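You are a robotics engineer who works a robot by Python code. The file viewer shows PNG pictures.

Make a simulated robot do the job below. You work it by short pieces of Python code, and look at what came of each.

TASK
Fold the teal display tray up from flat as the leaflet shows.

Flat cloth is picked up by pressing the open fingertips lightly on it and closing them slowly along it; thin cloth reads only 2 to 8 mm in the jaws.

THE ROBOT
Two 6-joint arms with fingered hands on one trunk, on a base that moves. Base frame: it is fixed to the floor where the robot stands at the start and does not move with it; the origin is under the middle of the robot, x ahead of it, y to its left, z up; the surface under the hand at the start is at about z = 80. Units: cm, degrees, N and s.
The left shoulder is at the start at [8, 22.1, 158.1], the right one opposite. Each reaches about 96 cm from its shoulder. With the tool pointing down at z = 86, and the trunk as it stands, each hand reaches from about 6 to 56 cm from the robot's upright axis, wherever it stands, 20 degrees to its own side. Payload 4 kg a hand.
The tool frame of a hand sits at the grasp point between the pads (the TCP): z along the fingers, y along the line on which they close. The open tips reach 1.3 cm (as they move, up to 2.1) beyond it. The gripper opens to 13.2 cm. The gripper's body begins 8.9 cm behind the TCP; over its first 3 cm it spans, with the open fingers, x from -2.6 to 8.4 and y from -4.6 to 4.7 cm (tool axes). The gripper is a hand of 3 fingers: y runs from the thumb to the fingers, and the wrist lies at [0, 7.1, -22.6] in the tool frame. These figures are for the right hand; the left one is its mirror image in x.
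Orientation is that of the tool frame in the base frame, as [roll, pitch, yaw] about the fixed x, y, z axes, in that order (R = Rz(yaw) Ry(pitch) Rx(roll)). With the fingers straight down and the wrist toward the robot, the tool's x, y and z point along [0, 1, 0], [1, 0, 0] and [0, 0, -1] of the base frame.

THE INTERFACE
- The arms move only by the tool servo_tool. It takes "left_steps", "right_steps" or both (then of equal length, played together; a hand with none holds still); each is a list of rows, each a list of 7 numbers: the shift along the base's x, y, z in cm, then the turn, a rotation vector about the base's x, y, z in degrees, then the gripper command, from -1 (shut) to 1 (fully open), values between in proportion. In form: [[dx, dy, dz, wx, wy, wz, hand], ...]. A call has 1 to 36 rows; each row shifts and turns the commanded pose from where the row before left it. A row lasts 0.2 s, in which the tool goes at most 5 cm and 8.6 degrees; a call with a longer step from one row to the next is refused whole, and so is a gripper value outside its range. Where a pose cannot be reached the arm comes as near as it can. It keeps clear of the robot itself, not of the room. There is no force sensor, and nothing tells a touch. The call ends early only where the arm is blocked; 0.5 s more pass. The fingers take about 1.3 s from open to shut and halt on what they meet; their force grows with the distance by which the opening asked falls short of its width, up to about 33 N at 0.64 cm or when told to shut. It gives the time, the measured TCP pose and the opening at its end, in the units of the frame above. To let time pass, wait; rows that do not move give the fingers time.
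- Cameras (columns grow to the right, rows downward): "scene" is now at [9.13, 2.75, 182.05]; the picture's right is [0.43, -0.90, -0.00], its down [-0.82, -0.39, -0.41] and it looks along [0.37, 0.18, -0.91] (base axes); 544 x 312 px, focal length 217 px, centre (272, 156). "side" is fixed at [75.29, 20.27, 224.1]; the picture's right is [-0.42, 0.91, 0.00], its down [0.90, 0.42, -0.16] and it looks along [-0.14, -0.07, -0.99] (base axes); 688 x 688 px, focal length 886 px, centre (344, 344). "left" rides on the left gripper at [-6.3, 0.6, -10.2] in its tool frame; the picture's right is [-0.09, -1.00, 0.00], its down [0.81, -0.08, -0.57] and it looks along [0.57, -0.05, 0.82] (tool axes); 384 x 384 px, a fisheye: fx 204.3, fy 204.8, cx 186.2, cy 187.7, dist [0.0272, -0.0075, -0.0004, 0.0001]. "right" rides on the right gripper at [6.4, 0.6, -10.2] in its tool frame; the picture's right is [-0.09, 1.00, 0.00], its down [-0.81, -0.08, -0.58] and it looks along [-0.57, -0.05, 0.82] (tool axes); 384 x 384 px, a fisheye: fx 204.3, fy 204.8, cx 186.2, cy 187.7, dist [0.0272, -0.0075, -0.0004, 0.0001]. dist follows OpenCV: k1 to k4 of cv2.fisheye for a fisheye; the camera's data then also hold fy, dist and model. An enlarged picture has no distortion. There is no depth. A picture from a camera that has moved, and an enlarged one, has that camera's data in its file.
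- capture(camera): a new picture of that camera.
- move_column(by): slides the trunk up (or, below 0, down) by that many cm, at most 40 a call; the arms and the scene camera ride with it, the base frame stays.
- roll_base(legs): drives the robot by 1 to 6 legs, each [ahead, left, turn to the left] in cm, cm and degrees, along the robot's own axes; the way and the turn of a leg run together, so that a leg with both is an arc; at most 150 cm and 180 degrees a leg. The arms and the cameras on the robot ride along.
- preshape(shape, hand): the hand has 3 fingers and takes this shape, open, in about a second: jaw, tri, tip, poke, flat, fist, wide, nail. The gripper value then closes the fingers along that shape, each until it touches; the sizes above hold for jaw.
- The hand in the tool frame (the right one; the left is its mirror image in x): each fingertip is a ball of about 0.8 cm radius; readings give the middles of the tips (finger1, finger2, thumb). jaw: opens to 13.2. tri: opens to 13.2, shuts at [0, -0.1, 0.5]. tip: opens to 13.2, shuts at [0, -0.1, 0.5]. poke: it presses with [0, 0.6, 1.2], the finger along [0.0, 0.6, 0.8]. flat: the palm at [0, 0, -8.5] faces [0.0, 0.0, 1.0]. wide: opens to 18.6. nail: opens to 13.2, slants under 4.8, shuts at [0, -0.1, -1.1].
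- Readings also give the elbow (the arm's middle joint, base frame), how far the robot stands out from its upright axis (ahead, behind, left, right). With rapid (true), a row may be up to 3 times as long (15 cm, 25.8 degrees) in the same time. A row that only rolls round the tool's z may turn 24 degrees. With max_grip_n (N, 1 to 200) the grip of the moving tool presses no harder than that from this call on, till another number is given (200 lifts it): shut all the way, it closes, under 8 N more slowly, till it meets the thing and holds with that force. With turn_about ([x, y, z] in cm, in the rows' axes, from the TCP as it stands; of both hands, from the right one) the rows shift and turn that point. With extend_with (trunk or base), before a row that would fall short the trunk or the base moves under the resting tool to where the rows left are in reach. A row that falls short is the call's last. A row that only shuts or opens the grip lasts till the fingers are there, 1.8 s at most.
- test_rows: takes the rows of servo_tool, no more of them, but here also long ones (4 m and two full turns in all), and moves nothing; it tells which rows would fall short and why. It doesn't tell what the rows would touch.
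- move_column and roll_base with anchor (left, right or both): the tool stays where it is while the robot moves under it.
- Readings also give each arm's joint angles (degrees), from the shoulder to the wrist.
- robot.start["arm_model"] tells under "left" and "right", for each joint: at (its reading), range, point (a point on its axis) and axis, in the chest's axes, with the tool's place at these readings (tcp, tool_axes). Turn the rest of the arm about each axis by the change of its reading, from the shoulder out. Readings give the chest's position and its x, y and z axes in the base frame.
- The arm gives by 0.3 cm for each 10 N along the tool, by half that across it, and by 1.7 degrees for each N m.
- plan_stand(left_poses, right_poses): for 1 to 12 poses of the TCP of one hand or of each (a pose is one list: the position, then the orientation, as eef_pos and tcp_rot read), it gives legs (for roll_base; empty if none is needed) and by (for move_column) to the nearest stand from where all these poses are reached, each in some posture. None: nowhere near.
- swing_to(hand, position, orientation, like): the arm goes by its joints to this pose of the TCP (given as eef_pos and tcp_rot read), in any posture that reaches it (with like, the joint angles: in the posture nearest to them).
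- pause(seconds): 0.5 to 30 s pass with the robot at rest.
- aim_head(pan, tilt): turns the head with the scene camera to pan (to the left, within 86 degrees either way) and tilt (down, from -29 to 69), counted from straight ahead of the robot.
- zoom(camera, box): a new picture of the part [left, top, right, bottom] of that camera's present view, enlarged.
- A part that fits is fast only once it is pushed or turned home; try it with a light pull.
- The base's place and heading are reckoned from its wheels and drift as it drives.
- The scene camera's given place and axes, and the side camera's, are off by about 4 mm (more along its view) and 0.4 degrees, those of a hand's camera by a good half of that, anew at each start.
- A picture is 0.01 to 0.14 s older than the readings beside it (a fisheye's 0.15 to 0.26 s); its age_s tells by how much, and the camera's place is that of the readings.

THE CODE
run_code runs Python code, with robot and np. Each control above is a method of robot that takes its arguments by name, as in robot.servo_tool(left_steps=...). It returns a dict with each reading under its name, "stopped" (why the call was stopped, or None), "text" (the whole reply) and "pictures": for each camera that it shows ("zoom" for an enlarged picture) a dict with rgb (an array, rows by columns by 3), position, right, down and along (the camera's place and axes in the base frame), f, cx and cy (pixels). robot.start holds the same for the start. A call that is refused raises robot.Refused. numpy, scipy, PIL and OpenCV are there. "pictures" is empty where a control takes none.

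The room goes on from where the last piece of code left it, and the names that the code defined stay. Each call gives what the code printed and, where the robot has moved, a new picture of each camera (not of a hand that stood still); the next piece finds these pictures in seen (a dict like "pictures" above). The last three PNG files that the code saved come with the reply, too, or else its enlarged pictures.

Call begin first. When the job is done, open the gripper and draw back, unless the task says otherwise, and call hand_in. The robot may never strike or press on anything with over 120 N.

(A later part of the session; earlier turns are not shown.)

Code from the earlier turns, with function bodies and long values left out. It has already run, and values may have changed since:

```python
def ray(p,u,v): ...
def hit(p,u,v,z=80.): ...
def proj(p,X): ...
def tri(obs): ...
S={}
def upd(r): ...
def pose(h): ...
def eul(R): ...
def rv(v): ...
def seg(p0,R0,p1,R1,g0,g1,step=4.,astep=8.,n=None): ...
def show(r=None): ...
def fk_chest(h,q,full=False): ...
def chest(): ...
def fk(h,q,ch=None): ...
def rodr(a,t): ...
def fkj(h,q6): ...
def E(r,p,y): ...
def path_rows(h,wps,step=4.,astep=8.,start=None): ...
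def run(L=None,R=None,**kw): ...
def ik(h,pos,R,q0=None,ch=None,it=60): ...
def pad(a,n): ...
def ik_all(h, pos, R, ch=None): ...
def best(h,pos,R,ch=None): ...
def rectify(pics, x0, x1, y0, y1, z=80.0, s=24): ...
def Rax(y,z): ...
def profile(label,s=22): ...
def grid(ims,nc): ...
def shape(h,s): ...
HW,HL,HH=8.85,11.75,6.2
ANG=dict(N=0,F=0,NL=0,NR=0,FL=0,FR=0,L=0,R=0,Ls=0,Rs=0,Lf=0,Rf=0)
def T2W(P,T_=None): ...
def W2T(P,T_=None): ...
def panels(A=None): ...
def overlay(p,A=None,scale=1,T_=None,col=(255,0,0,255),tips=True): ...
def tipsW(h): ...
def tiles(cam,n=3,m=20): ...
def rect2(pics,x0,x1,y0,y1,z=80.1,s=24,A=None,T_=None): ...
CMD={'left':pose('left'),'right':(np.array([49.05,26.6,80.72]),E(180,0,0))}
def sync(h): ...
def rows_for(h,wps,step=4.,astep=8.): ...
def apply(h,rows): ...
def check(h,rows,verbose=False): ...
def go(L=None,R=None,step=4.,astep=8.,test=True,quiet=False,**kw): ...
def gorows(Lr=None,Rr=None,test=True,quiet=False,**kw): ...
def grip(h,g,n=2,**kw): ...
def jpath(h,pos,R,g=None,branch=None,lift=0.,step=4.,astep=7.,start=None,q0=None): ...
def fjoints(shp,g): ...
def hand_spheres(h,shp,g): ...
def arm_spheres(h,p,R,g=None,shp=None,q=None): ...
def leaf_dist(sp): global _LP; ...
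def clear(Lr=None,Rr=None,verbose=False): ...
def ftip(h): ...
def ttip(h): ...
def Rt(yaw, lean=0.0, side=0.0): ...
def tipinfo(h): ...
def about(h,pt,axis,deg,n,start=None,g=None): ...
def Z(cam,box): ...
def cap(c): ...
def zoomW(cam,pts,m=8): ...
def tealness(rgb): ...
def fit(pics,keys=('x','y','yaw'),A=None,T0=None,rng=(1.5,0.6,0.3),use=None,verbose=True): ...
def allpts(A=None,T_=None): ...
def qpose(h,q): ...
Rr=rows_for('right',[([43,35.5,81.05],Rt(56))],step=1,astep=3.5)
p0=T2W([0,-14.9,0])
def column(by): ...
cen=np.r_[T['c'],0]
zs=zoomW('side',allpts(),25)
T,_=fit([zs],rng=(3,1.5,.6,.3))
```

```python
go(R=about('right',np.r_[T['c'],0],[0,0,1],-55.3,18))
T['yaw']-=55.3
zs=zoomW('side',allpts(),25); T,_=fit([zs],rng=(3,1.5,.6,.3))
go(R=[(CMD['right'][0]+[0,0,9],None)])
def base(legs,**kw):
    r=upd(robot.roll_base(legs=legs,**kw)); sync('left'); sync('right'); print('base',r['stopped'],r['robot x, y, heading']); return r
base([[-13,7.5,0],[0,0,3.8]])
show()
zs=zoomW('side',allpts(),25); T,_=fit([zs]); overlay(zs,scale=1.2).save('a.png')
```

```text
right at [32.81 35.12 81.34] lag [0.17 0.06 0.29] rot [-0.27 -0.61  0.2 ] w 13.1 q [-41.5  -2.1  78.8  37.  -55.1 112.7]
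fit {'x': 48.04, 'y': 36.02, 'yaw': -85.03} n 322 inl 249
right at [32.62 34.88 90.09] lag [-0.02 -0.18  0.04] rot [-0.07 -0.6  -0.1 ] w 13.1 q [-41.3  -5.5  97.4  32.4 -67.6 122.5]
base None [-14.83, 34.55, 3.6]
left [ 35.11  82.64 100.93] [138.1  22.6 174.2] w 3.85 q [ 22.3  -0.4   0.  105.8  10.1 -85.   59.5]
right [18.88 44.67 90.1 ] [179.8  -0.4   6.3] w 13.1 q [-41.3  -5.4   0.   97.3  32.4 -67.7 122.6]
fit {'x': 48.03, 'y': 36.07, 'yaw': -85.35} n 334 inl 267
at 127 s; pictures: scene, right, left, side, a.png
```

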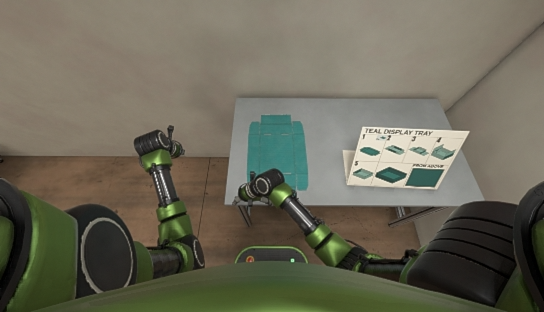

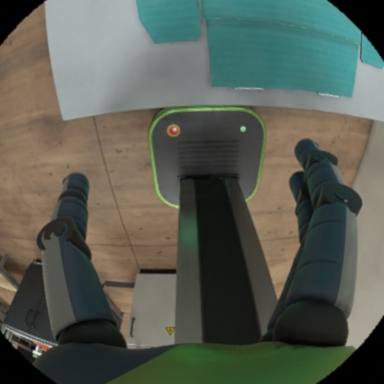

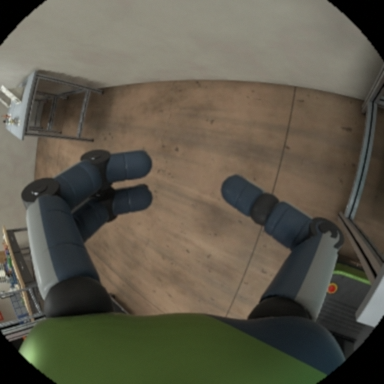

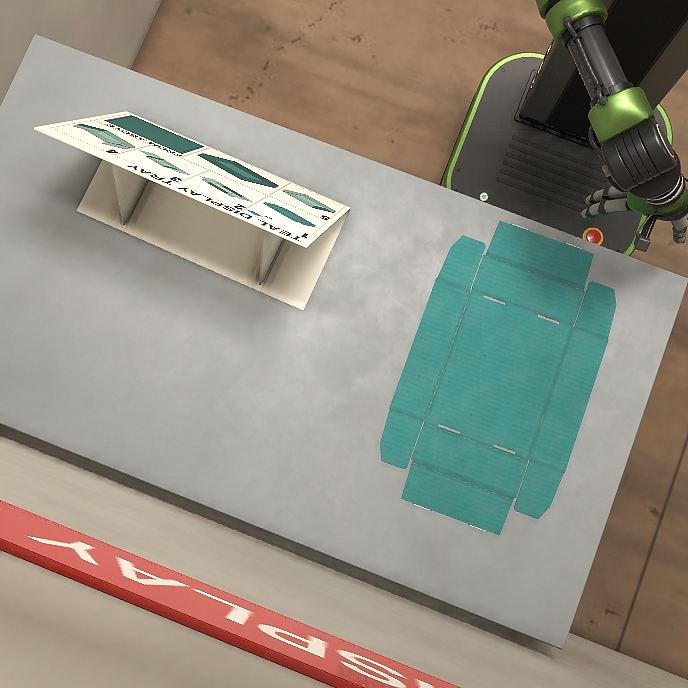

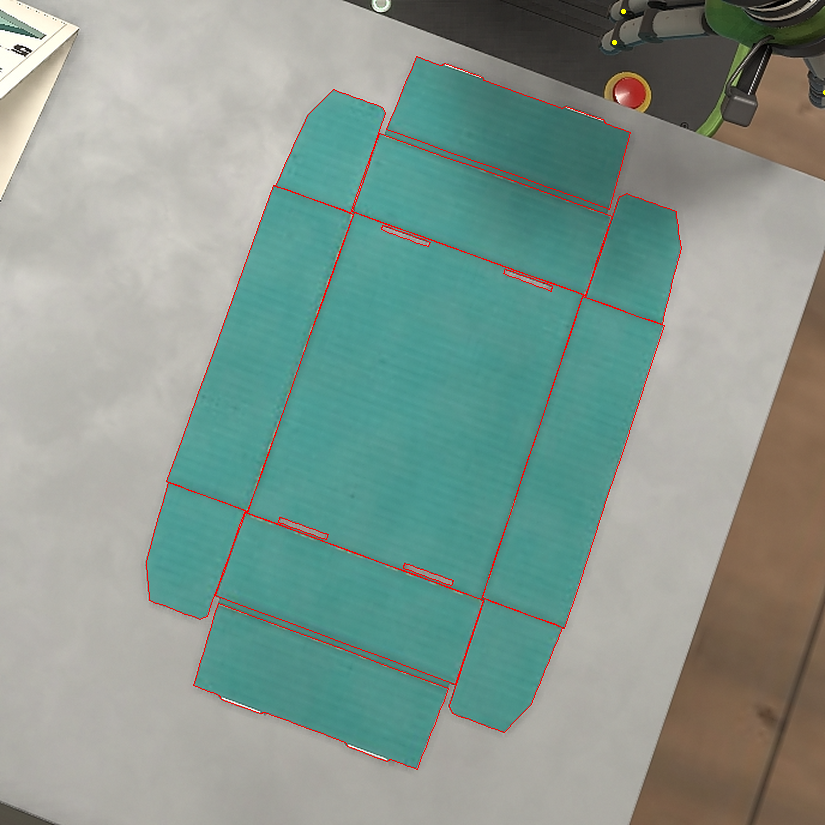

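```python
def K2W(a,b,z=0.): return T2W([-b,a,z])
def W2K(P):
    q=W2T(P); return np.stack([q[...,1],-q[...,0],q[...,2]],-1)
def RK(yaw,lean=0.,side=0.): return rv([0,0,T['yaw']+90])@Rt(yaw,lean,side)
def KV(a,b,z): return rv([0,0,T['yaw']+90])@np.array([a,b,z],float)
go(R=[(K2W(-8,0,13),RK(0))])
hi=tiles('right')
Th,_=fit(hi,keys=('x','y','yaw','z'),rng=(1.2,.6,.3))
print(T)
rect2(hi,20,76,18,54,z=Th['z'],s=18,T_=Th).save('a.png')
```

```text
right at [40.02 35.31 93.31] lag [-0.04 -0.11  0.21] rot [ 0.29  0.12 -0.05] w 13.1 q [-14.6  15.4  77.5  39.2 -83.4 102.4]
fit {'x': 48.05, 'y': 36.09, 'yaw': -85.55, 'z': 80.61} n 260 inl 221
{'c': array([48.03, 36.07]), 'yaw': np.float64(-85.35375187664114), 'z': 80.1}
at 129 s; pictures: scene, right, side, a.png
```

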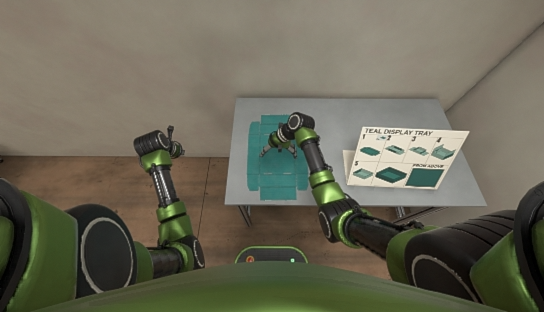

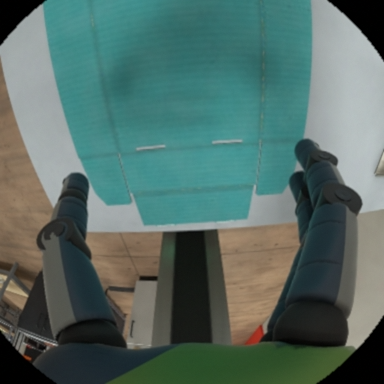

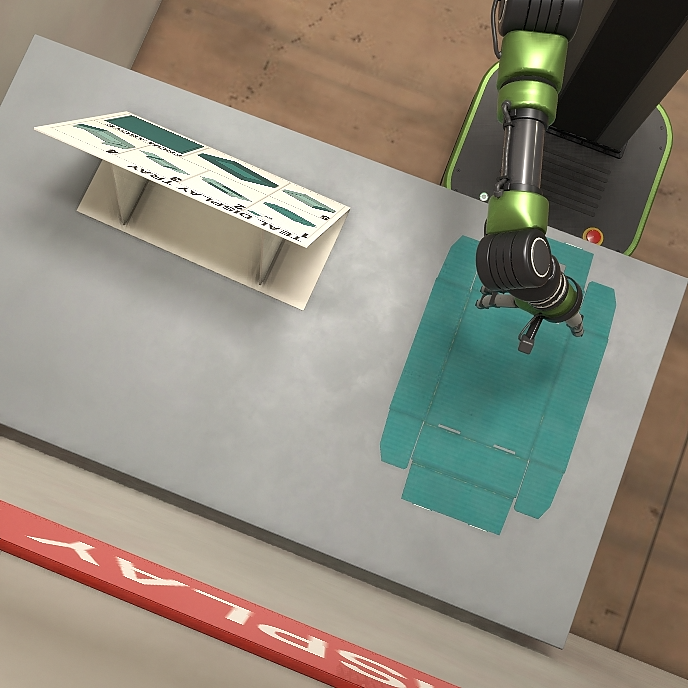

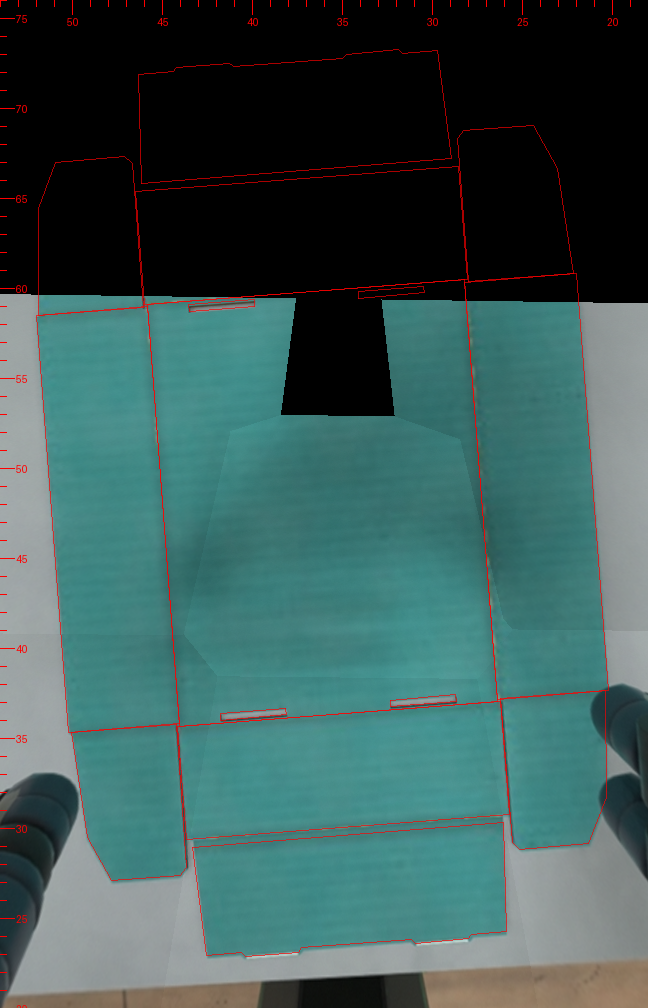

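```python
_Z1,_cap1=Z,cap
CCOR={'right':np.array([0,0,0.45]),'left':np.zeros(3)}
def _fix(p,c):
    if c in CCOR: p['position']=np.array(p['position'])+pose(c)[1]@CCOR[c]
    return p
def Z(c,box): return _fix(_Z1(c,box),c)
def cap(c): return _fix(_cap1(c),c)
ZP=0.95   # TCP height over the board for a ~12 N press with the open jaw
go(R=[(K2W(-6,0,3),RK(0))])
go(R=[(K2W(-6,0,ZP),None,None,3)])
go(R=[(CMD['right'][0]+KV(-10,0,0),None)],step=1.2)
go(R=[(CMD['right'][0]+[0,0,2],None,None,2)],quiet=True)
T['c']=T['c']+KV(-10,0,0)[:2]
zs=zoomW('side',allpts(),25); T,_=fit([zs])
go(R=[(K2W(4,0,3),RK(0))],quiet=True)
go(R=[(K2W(4,0,ZP),None,None,3)])
d=np.array([29.4,35.5])-T['c']; print(d)
go(R=[(CMD['right'][0]+np.r_[d*(1+0.3/np.linalg.norm(d)),0],None)],step=1.2)
T['c']=T['c']+d
zs=zoomW('side',allpts(),25); T,_=fit([zs]); overlay(zs,scale=1.2).save('a.png')
```

```text
right at [41.78 35.58 83.23] lag [-0.27  0.    0.13] rot [ 0.38  0.23 -0.15] w 13.1 q [-14.   23.7  47.9  42.9 -67.5  87.6]
right at [41.93 35.46 81.43] lag [-0.12 -0.12  0.38] rot [ 0.29  0.12 -0.15] w 13.09 q [-13.9  26.4  39.8  44.5 -63.7  83.6]
right at [32.1  34.66 81.52] lag [ 0.02 -0.11  0.47] rot [ 0.11 -0.09  0.05] w 13.23 q [-17.4   6.7  68.8  41.7 -68.1  92.9]
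fit {'x': 40.22, 'y': 35.58, 'yaw': -85.51} n 270 inl 243
right at [44.27 35.94 81.3 ] lag [0.06 0.05 0.25] rot [ 0.12 -0.29  0.11] w 13.23 q [-13.8  34.5  25.5  46.7 -59.3  78.2]
[-10.82  -0.08]
right at [33.16 35.81 81.36] lag [ 0.07 -0.    0.31] rot [ 0.13 -0.39  0.31] w 13.06 q [-18.1   9.1  65.6  41.8 -66.9  92.8]
fit {'x': 28.98, 'y': 35.09, 'yaw': -84.88} n 174 inl 90
at 140 s; pictures: scene, right, side, a.png
```

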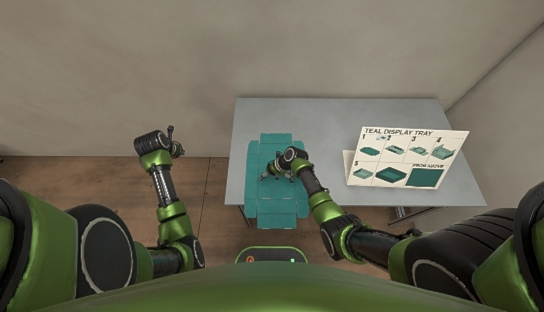

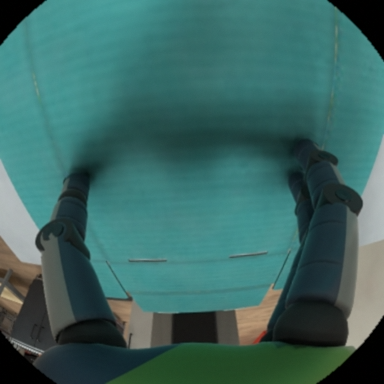

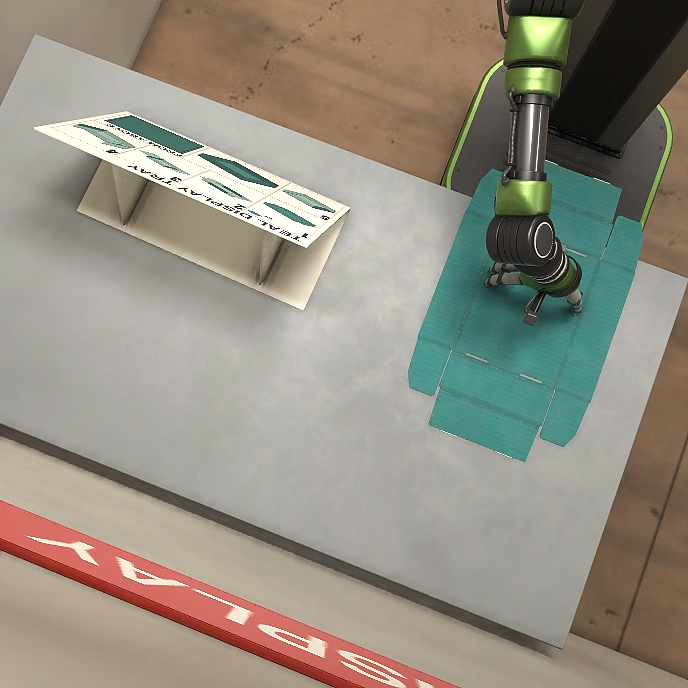

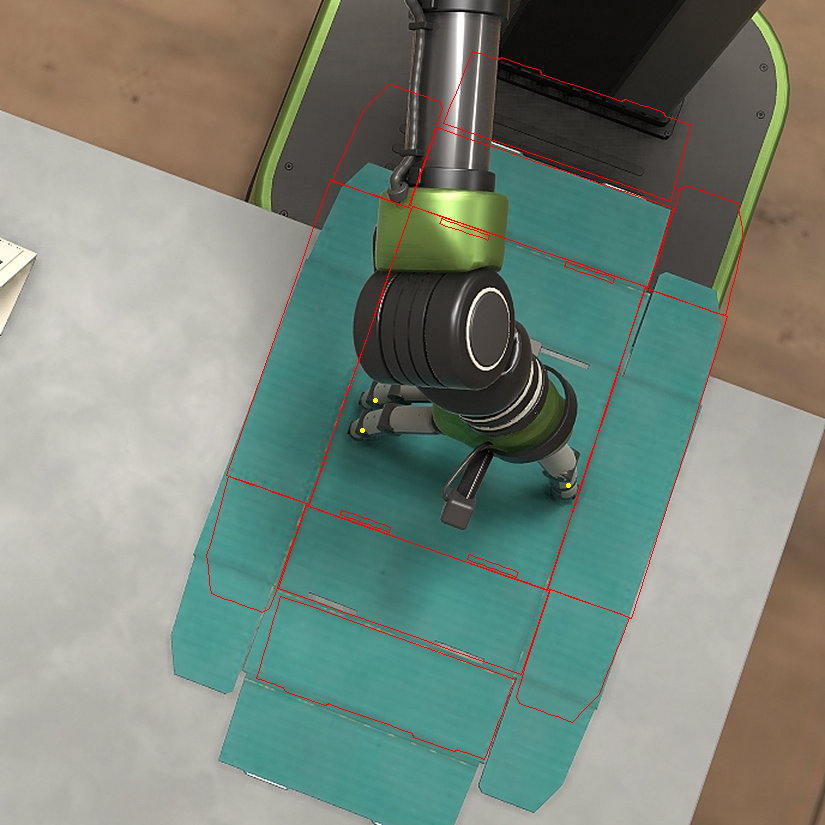

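```python
T['c']=np.array([35.3,35.5]); T['yaw']=-85.5
zs=zoomW('side',allpts(),25); T,_=fit([zs]); overlay(zs,scale=1.2).save('a.png')
zc=zoomW('scene',allpts(),5); overlay(zc,scale=2).save('b.png')
overlay(Z('right',[80,220,310,340]),scale=2.5).save('c.png')
print(S['right_fingertips'])
```

```text
fit {'x': 35.53, 'y': 35.62, 'yaw': -86.32} n 284 inl 232
[[1.22, 7.37, 0.56], [-1.16, 7.23, 0.55], [0.04, -7.48, 0.39]]
at 140 s; pictures: a.png, b.png, c.png
```

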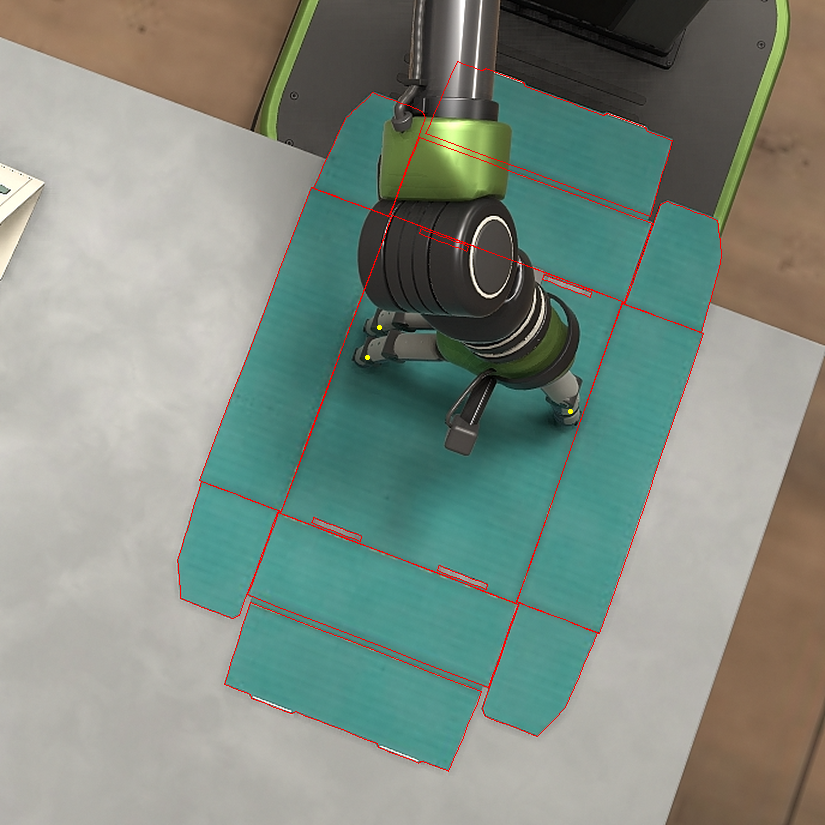

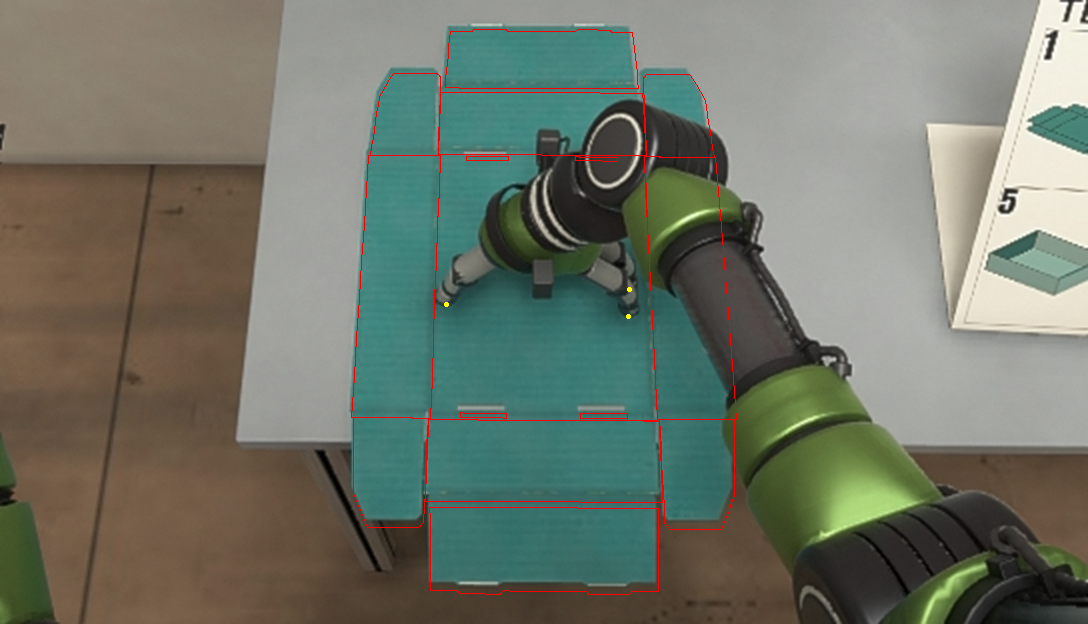

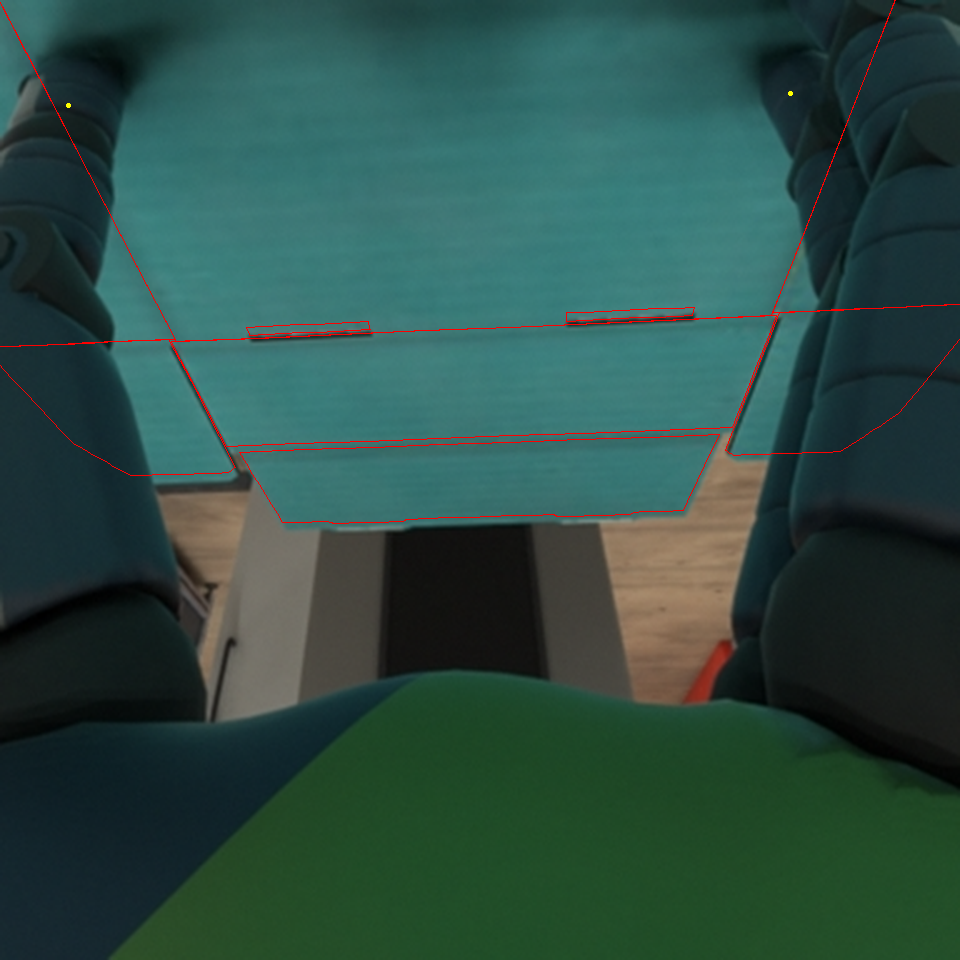

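```python
go(R=[(CMD['right'][0]+[0,0,2],None,None,2)],quiet=True)
go(R=[(K2W(3,0,3),RK(0))],quiet=True)
go(R=[(K2W(3,0,0.7),None,None,3)])
go(R=[(CMD['right'][0]+KV(-6.3,0,0),None)],step=0.6)
T['c']=T['c']+KV(-5.8,0,0)[:2]
zs=zoomW('side',allpts(),25); T,_=fit([zs],rng=(3,1.5,.6,.3)); overlay(zs,scale=1.2).save('a.png')
```

```text
right at [38.47 35.68 81.4 ] lag [-0.06 -0.13  0.6 ] rot [-0.08 -0.31  0.12] w 13.14 q [-15.7  18.7  51.9  42.9 -65.1  88.8]
right at [32.49 35.49 81.35] lag [0.25 0.08 0.55] rot [-0.07 -0.41  0.12] w 13.21 q [-18.    7.6  67.5  41.5 -66.7  93.7]
fit {'x': 32.88, 'y': 35.49, 'yaw': -86.41} n 307 inl 280
at 146 s; pictures: scene, right, side, a.png
```

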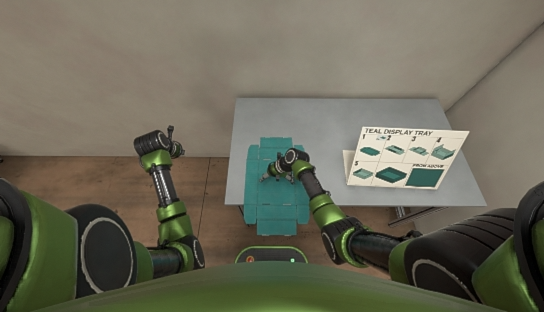

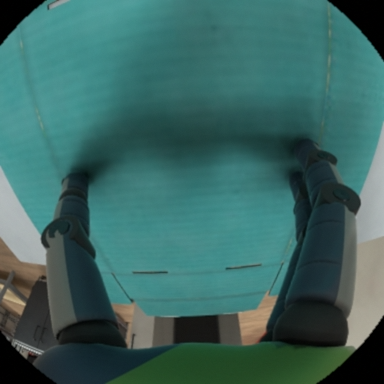

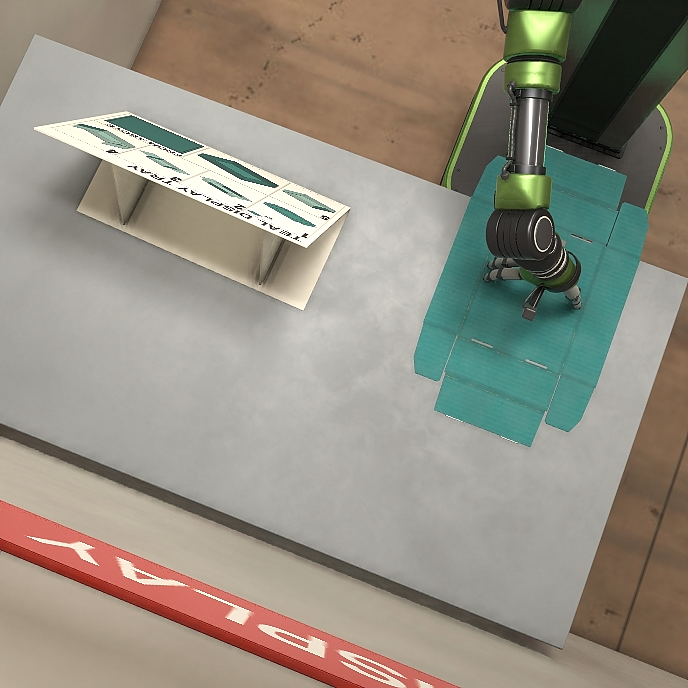

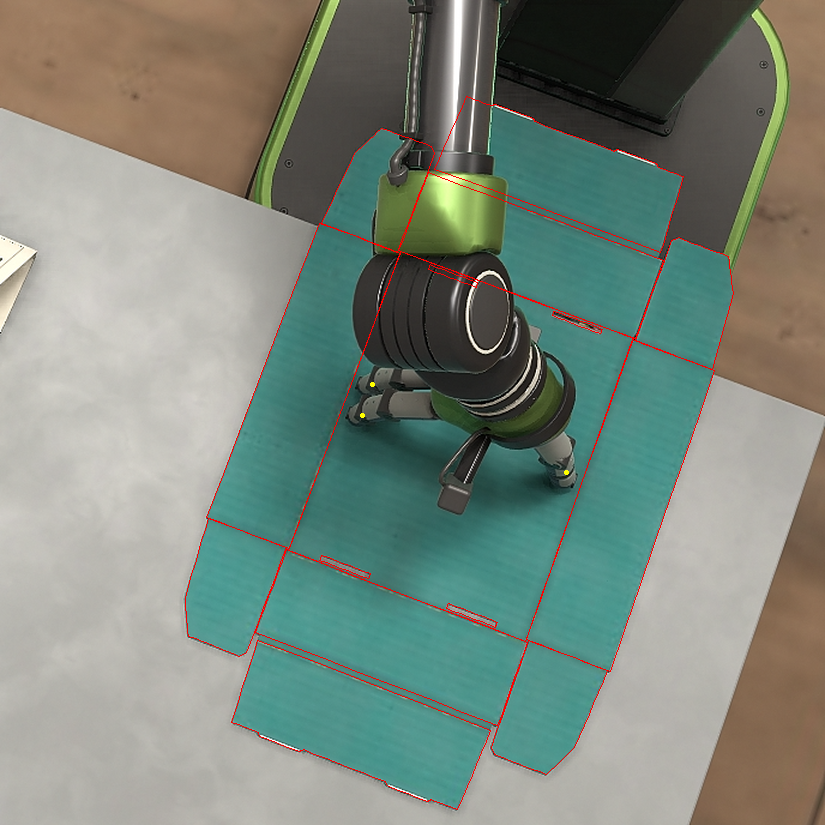

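```python
def refit(A=None,keys=('x','y','yaw'),rng=(2.5,1.2,.6,.3)):
    global T,zs
    zs=zoomW('side',allpts(A),25); T,A2=fit([zs],keys=keys,A=A,rng=rng); return A2
go(R=[(CMD['right'][0]+[0,0,2],None,None,2)],quiet=True)
go(R=[(K2W(7,0,3),RK(0))],quiet=True)
go(R=[(K2W(7,0,0.95),None,None,3)])
for i in range(5):
    rem=T['c'][0]-29.4
    if rem<0.3: break
    st=min(2.5,rem+0.2)
    go(R=[(CMD['right'][0]+KV(-st,0,0),None)],step=1.3,quiet=True)
    T['c']=T['c']+KV(-st*.6,0,0)[:2]; refit()
print(W2K(pose('right')[0])); overlay(zs,scale=1.2).save('a.png')
```

```text
right at [39.77 35.71 81.4 ] lag [-0.1  -0.21  0.35] rot [-0.1  -0.01  0.31] w 13.19 q [-15.2  21.2  48.3  43.3 -64.6  87.7]
fit {'x': 32.02, 'y': 35.42, 'yaw': -86.57} n 296 inl 243
fit {'x': 29.74, 'y': 35.42, 'yaw': -86.62} n 293 inl 244
fit {'x': 29.41, 'y': 35.39, 'yaw': -86.63} n 286 inl 274
[ 5.   -0.29  1.32]
at 152 s; pictures: scene, right, side, a.png
```

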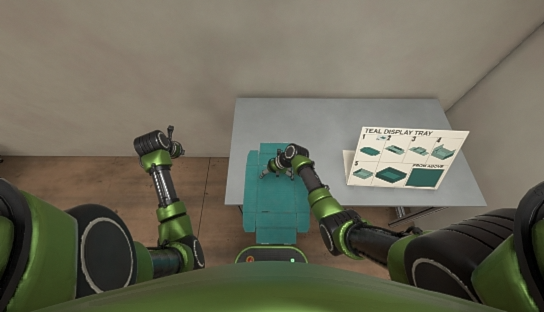

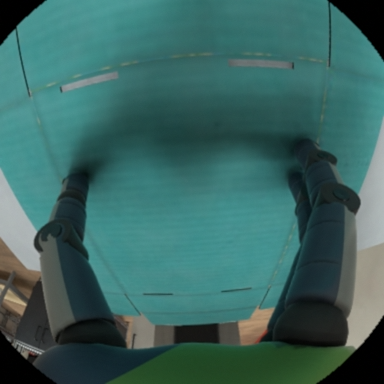

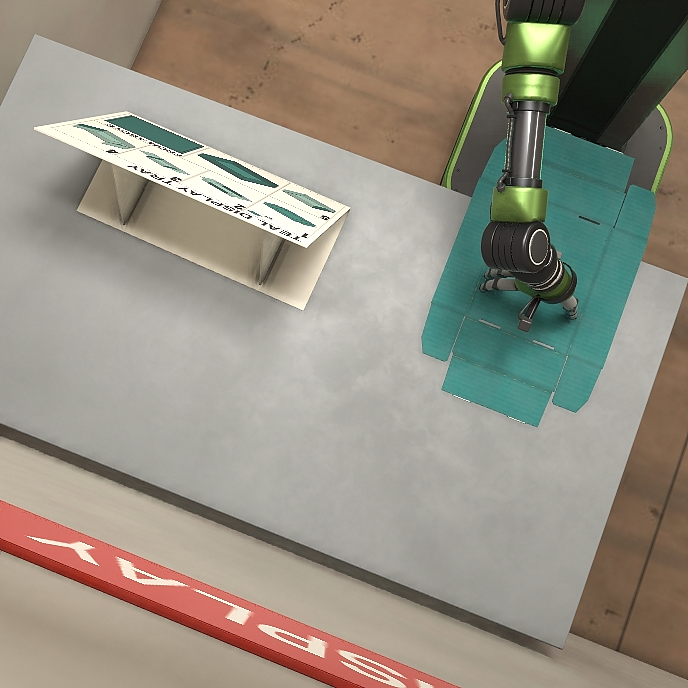

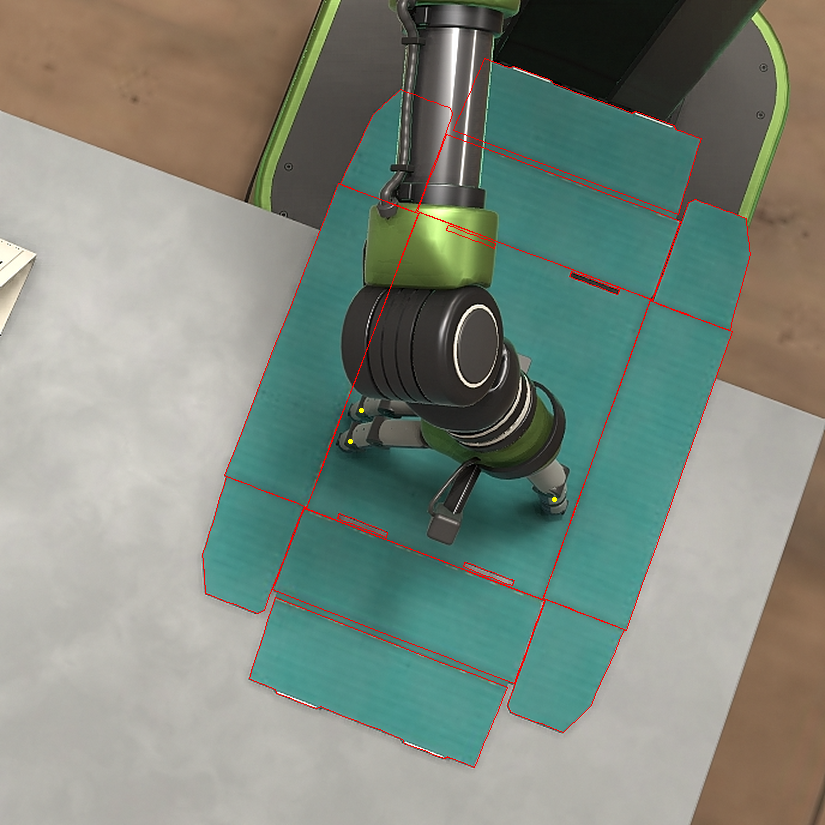

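```python
go(R=[(CMD['right'][0]+[0,0,2],None,None,2)],quiet=True)
go(R=[(K2W(6,-2.3,3),RK(0),0.3,4)],quiet=True)
go(R=[(K2W(6,-2.3,1.05),None,None,3)])
refit()
def wallpt(sb,th,s=4.8,off=0.9,a=-11.1):
    t=np.radians(th); return K2W(a,sb*(HW+s*np.cos(t)+off*np.sin(t)),s*np.sin(t)-off*np.cos(t))
RL=RK(180,30); FL=ftip('left'); print(FL)
pre=K2W(-11.1,19,6)-RL@FL
Lr=jpath('left',pre,RL); res=clear(Lr)
gorows(Lr)
Lr=rows_for('left',[(K2W(-11.1,17.5,-1.5)-RL@FL,None)],step=2); clear(Lr)
gorows(Lr)
print(W2K(tipsW('left')))
overlay(cap('left'),scale=2).save('a.png')
overlay(zoomW('scene',allpts(),15),scale=2).save('b.png')
```

```text
right at [35.58 33.3  81.53] lag [ 0.04 -0.14  0.38] rot [-0.2  -0.01 -0.17] w 8.63 q [-14.1  11.4  62.9  41.6 -68.5  91. ]
fit {'x': 29.4, 'y': 35.38, 'yaw': -86.64} n 313 inl 281
[ 0.    2.72 -1.14]
left jpath 11 rows; q [ 21.98   0.47 104.32   9.97 -84.55  59.58] -> [  20.2   -12.85   86.47   64.35 -102.88   67.13] box [17.38 50.77 86.2 ] [ 35.11  82.64 100.93]
{'left leaflet': (48.5, 'th1', 10), 'left table': (4.8, 'f22', 10), 'left joint': (12.1, '', 10), 'arms': (17.7, 'th1/palm', 9)}
left at [17.07 50.84 86.59] lag [-0.31  0.07  0.11] rot [-0.02  0.3   0.24] w 3.85 q [  20.8  -13.8   87.9   64.2 -103.4   67.5]
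{'left leaflet': (45.7, 'th1', 3), 'left table': (-2.7, 'f22', 3), 'left joint': (14.2, '', 0), 'arms': (17.0, 'th1/th1', 3)}
left at [17.42 49.24 79.15] lag [-0.04 -0.03  0.17] rot [-0.02  0.3   0.24] w 3.85 q [ 17.5  -8.4  68.8  63.7 -94.7  56.3]
[[ -9.97  17.52  -1.33]
 [-12.3   17.42  -1.33]
 [-11.12  12.65   1.61]]
at 160 s; pictures: scene, right, left, side, a.png, b.png
```

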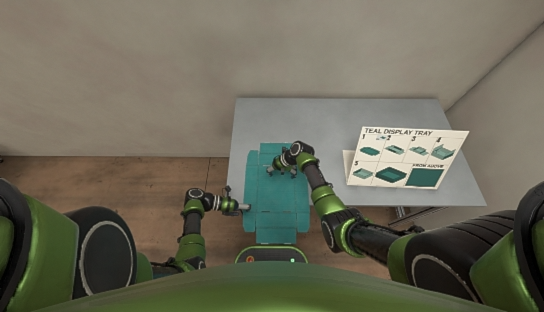

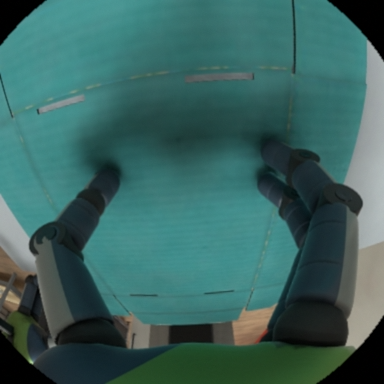

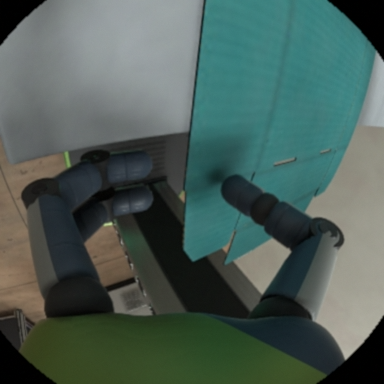

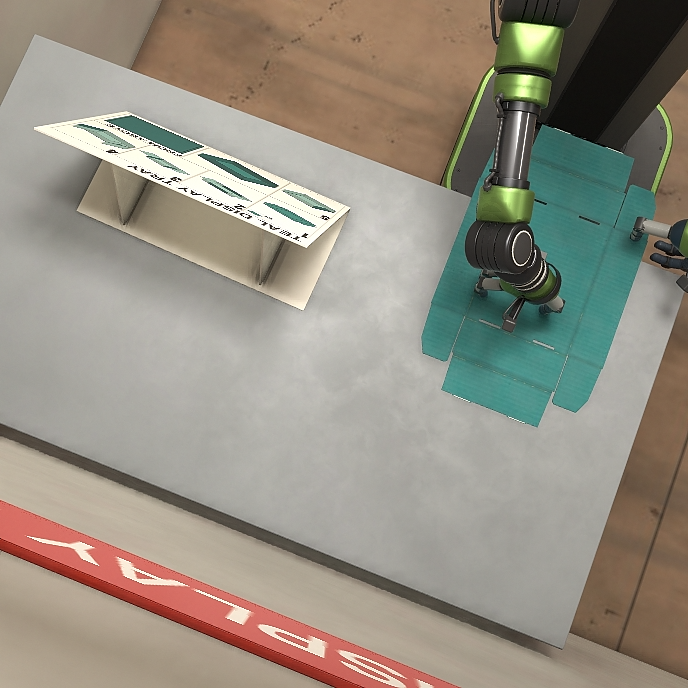

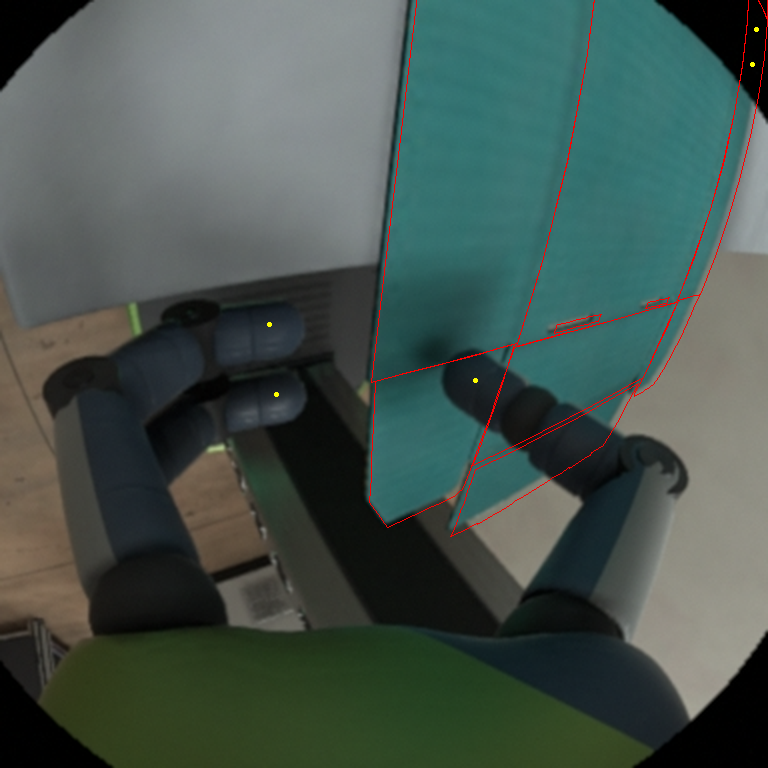

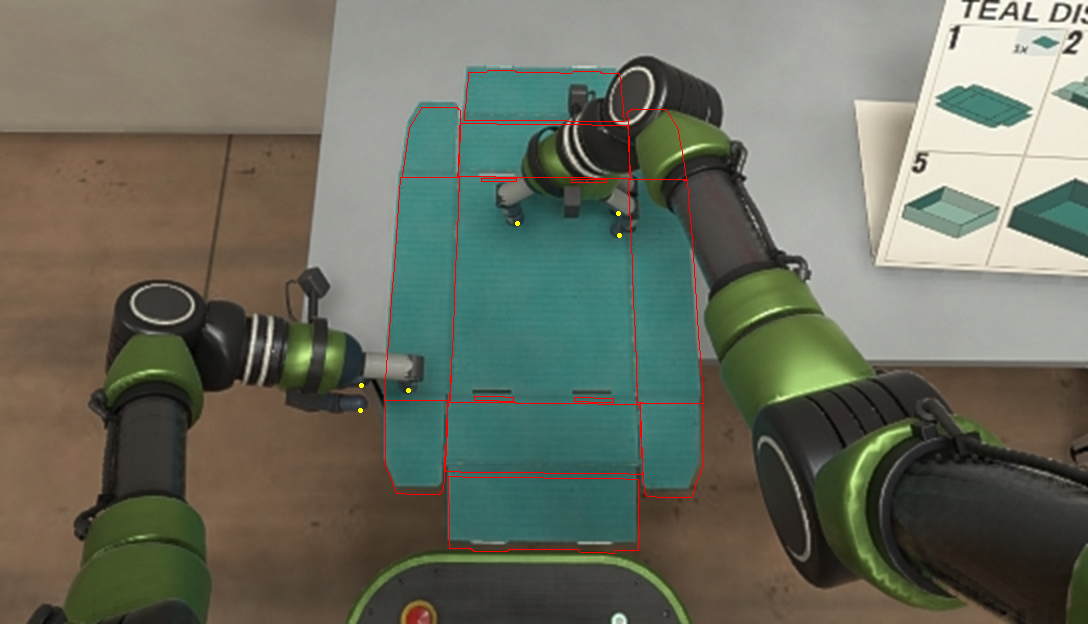

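```python
go(L=[(K2W(-11.1,13.65,-1.4)-RL@FL,None)],step=1.5)
go(L=[(wallpt(1,t)-RL@FL,None) for t in range(0,51,5)])
ANG['N']=50
overlay(cap('left'),scale=2).save('a.png')
overlay(zoomW('scene',allpts(),15),scale=2).save('b.png')
print(S['left_fingertips'])
```

```text
left at [17.51 45.41 79.18] lag [-0.18 -0.02  0.1 ] rot [0.09 0.21 0.14] w 3.85 q [  9.3  -9.9  70.2  67.7 -88.1  59.2]
left at [17.64 44.39 83.59] lag [-0.11 -0.02  0.01] rot [-0.02  0.3   0.14] w 3.9 q [  6.8 -14.   82.5  68.8 -89.   67.6]
[[-1.19, 2.76, -1.16], [1.14, 2.69, -1.11], [0.0, -2.92, -1.27]]
at 164 s; pictures: scene, left, side, a.png, b.png
```

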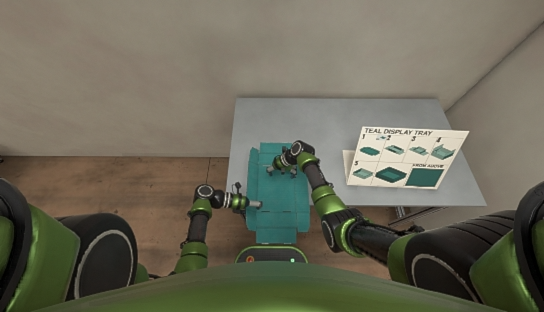

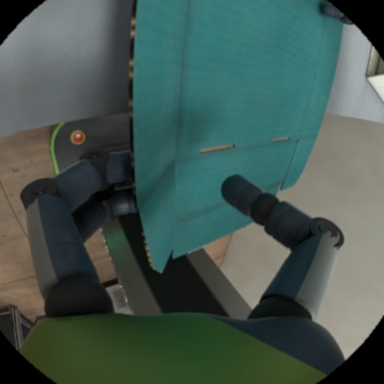

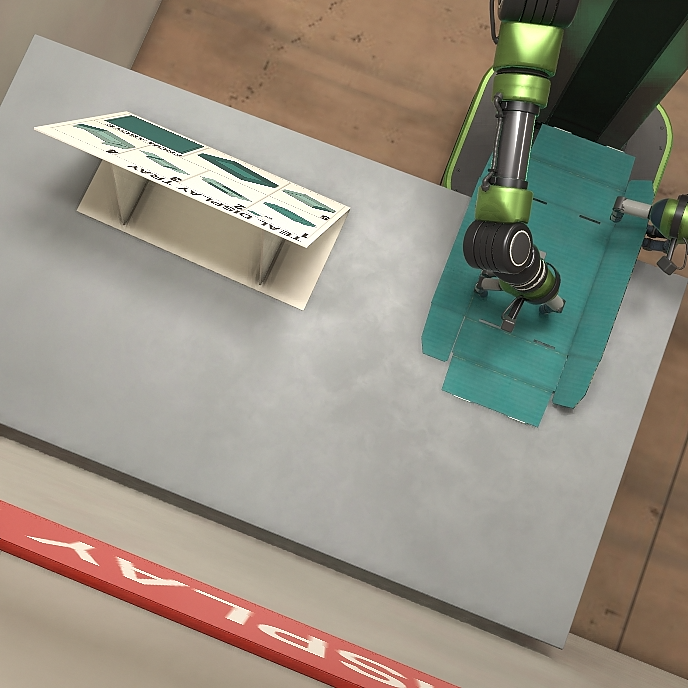

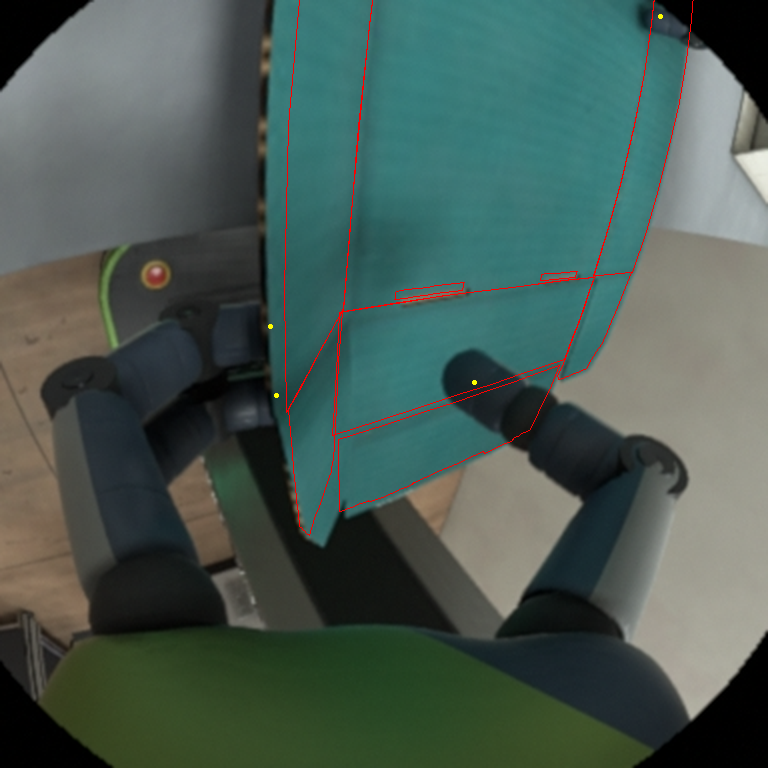

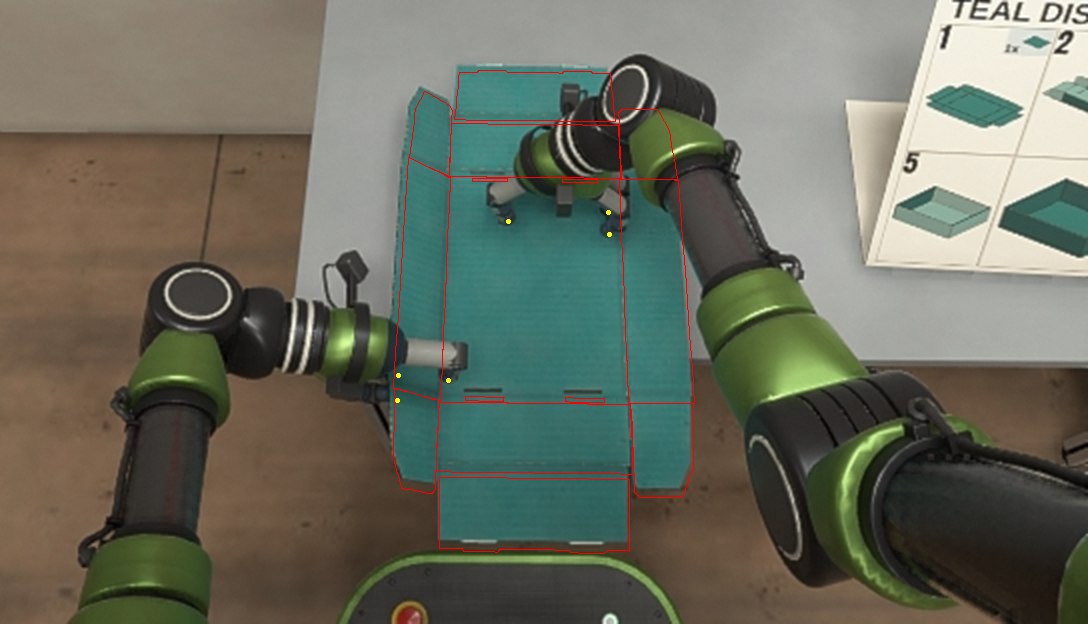

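```python
go(L=[(wallpt(1,50,a=-8.5)-RL@FL,None)],step=0.7,quiet=True)
go(L=[(wallpt(1,t,a=-8.5)-RL@FL,None) for t in range(55,96,5)])
ANG['N']=90
A=refit(keys=('x','y','yaw','N','NL','NR'),rng=(1,.6,.3))
ims=[overlay(cap('left'),A,scale=2)]
go(L=[(wallpt(1,t,a=-8.5)-RL@FL,None) for t in range(90,44,-7)])
upd(robot.pause(seconds=1))
ANG['N']=65
A=refit(keys=('x','y','yaw','N','NL','NR'),rng=(2,1,.6,.3))
ims.append(overlay(cap('left'),A,scale=2)); grid(ims,2).save('a.png')
overlay(zs,A,scale=1.2).save('b.png')
```

```text
left at [20.37 41.34 85.52] lag [-0.17  0.07  0.18] rot [0.08 0.31 0.14] w 3.92 q [ -0.7 -11.9  84.1  70.8 -83.6  73.6]
fit {'x': 28.74, 'y': 35.35, 'yaw': -85.05, 'N': 88.04, 'NL': 5.85, 'NR': -4.34} n 154 inl 74
left at [19.01 44.35 83.63] lag [-0.34 -0.02  0.19] rot [0.09 0.21 0.04] w 3.92 q [  6.2 -11.9  80.6  68.9 -88.6  67.9]
fit {'x': 28.85, 'y': 33.95, 'yaw': -80.72, 'N': 47.97, 'NL': -0.65, 'NR': 1.31} n 286 inl 260
at 171 s; pictures: scene, left, side, a.png, b.png
```

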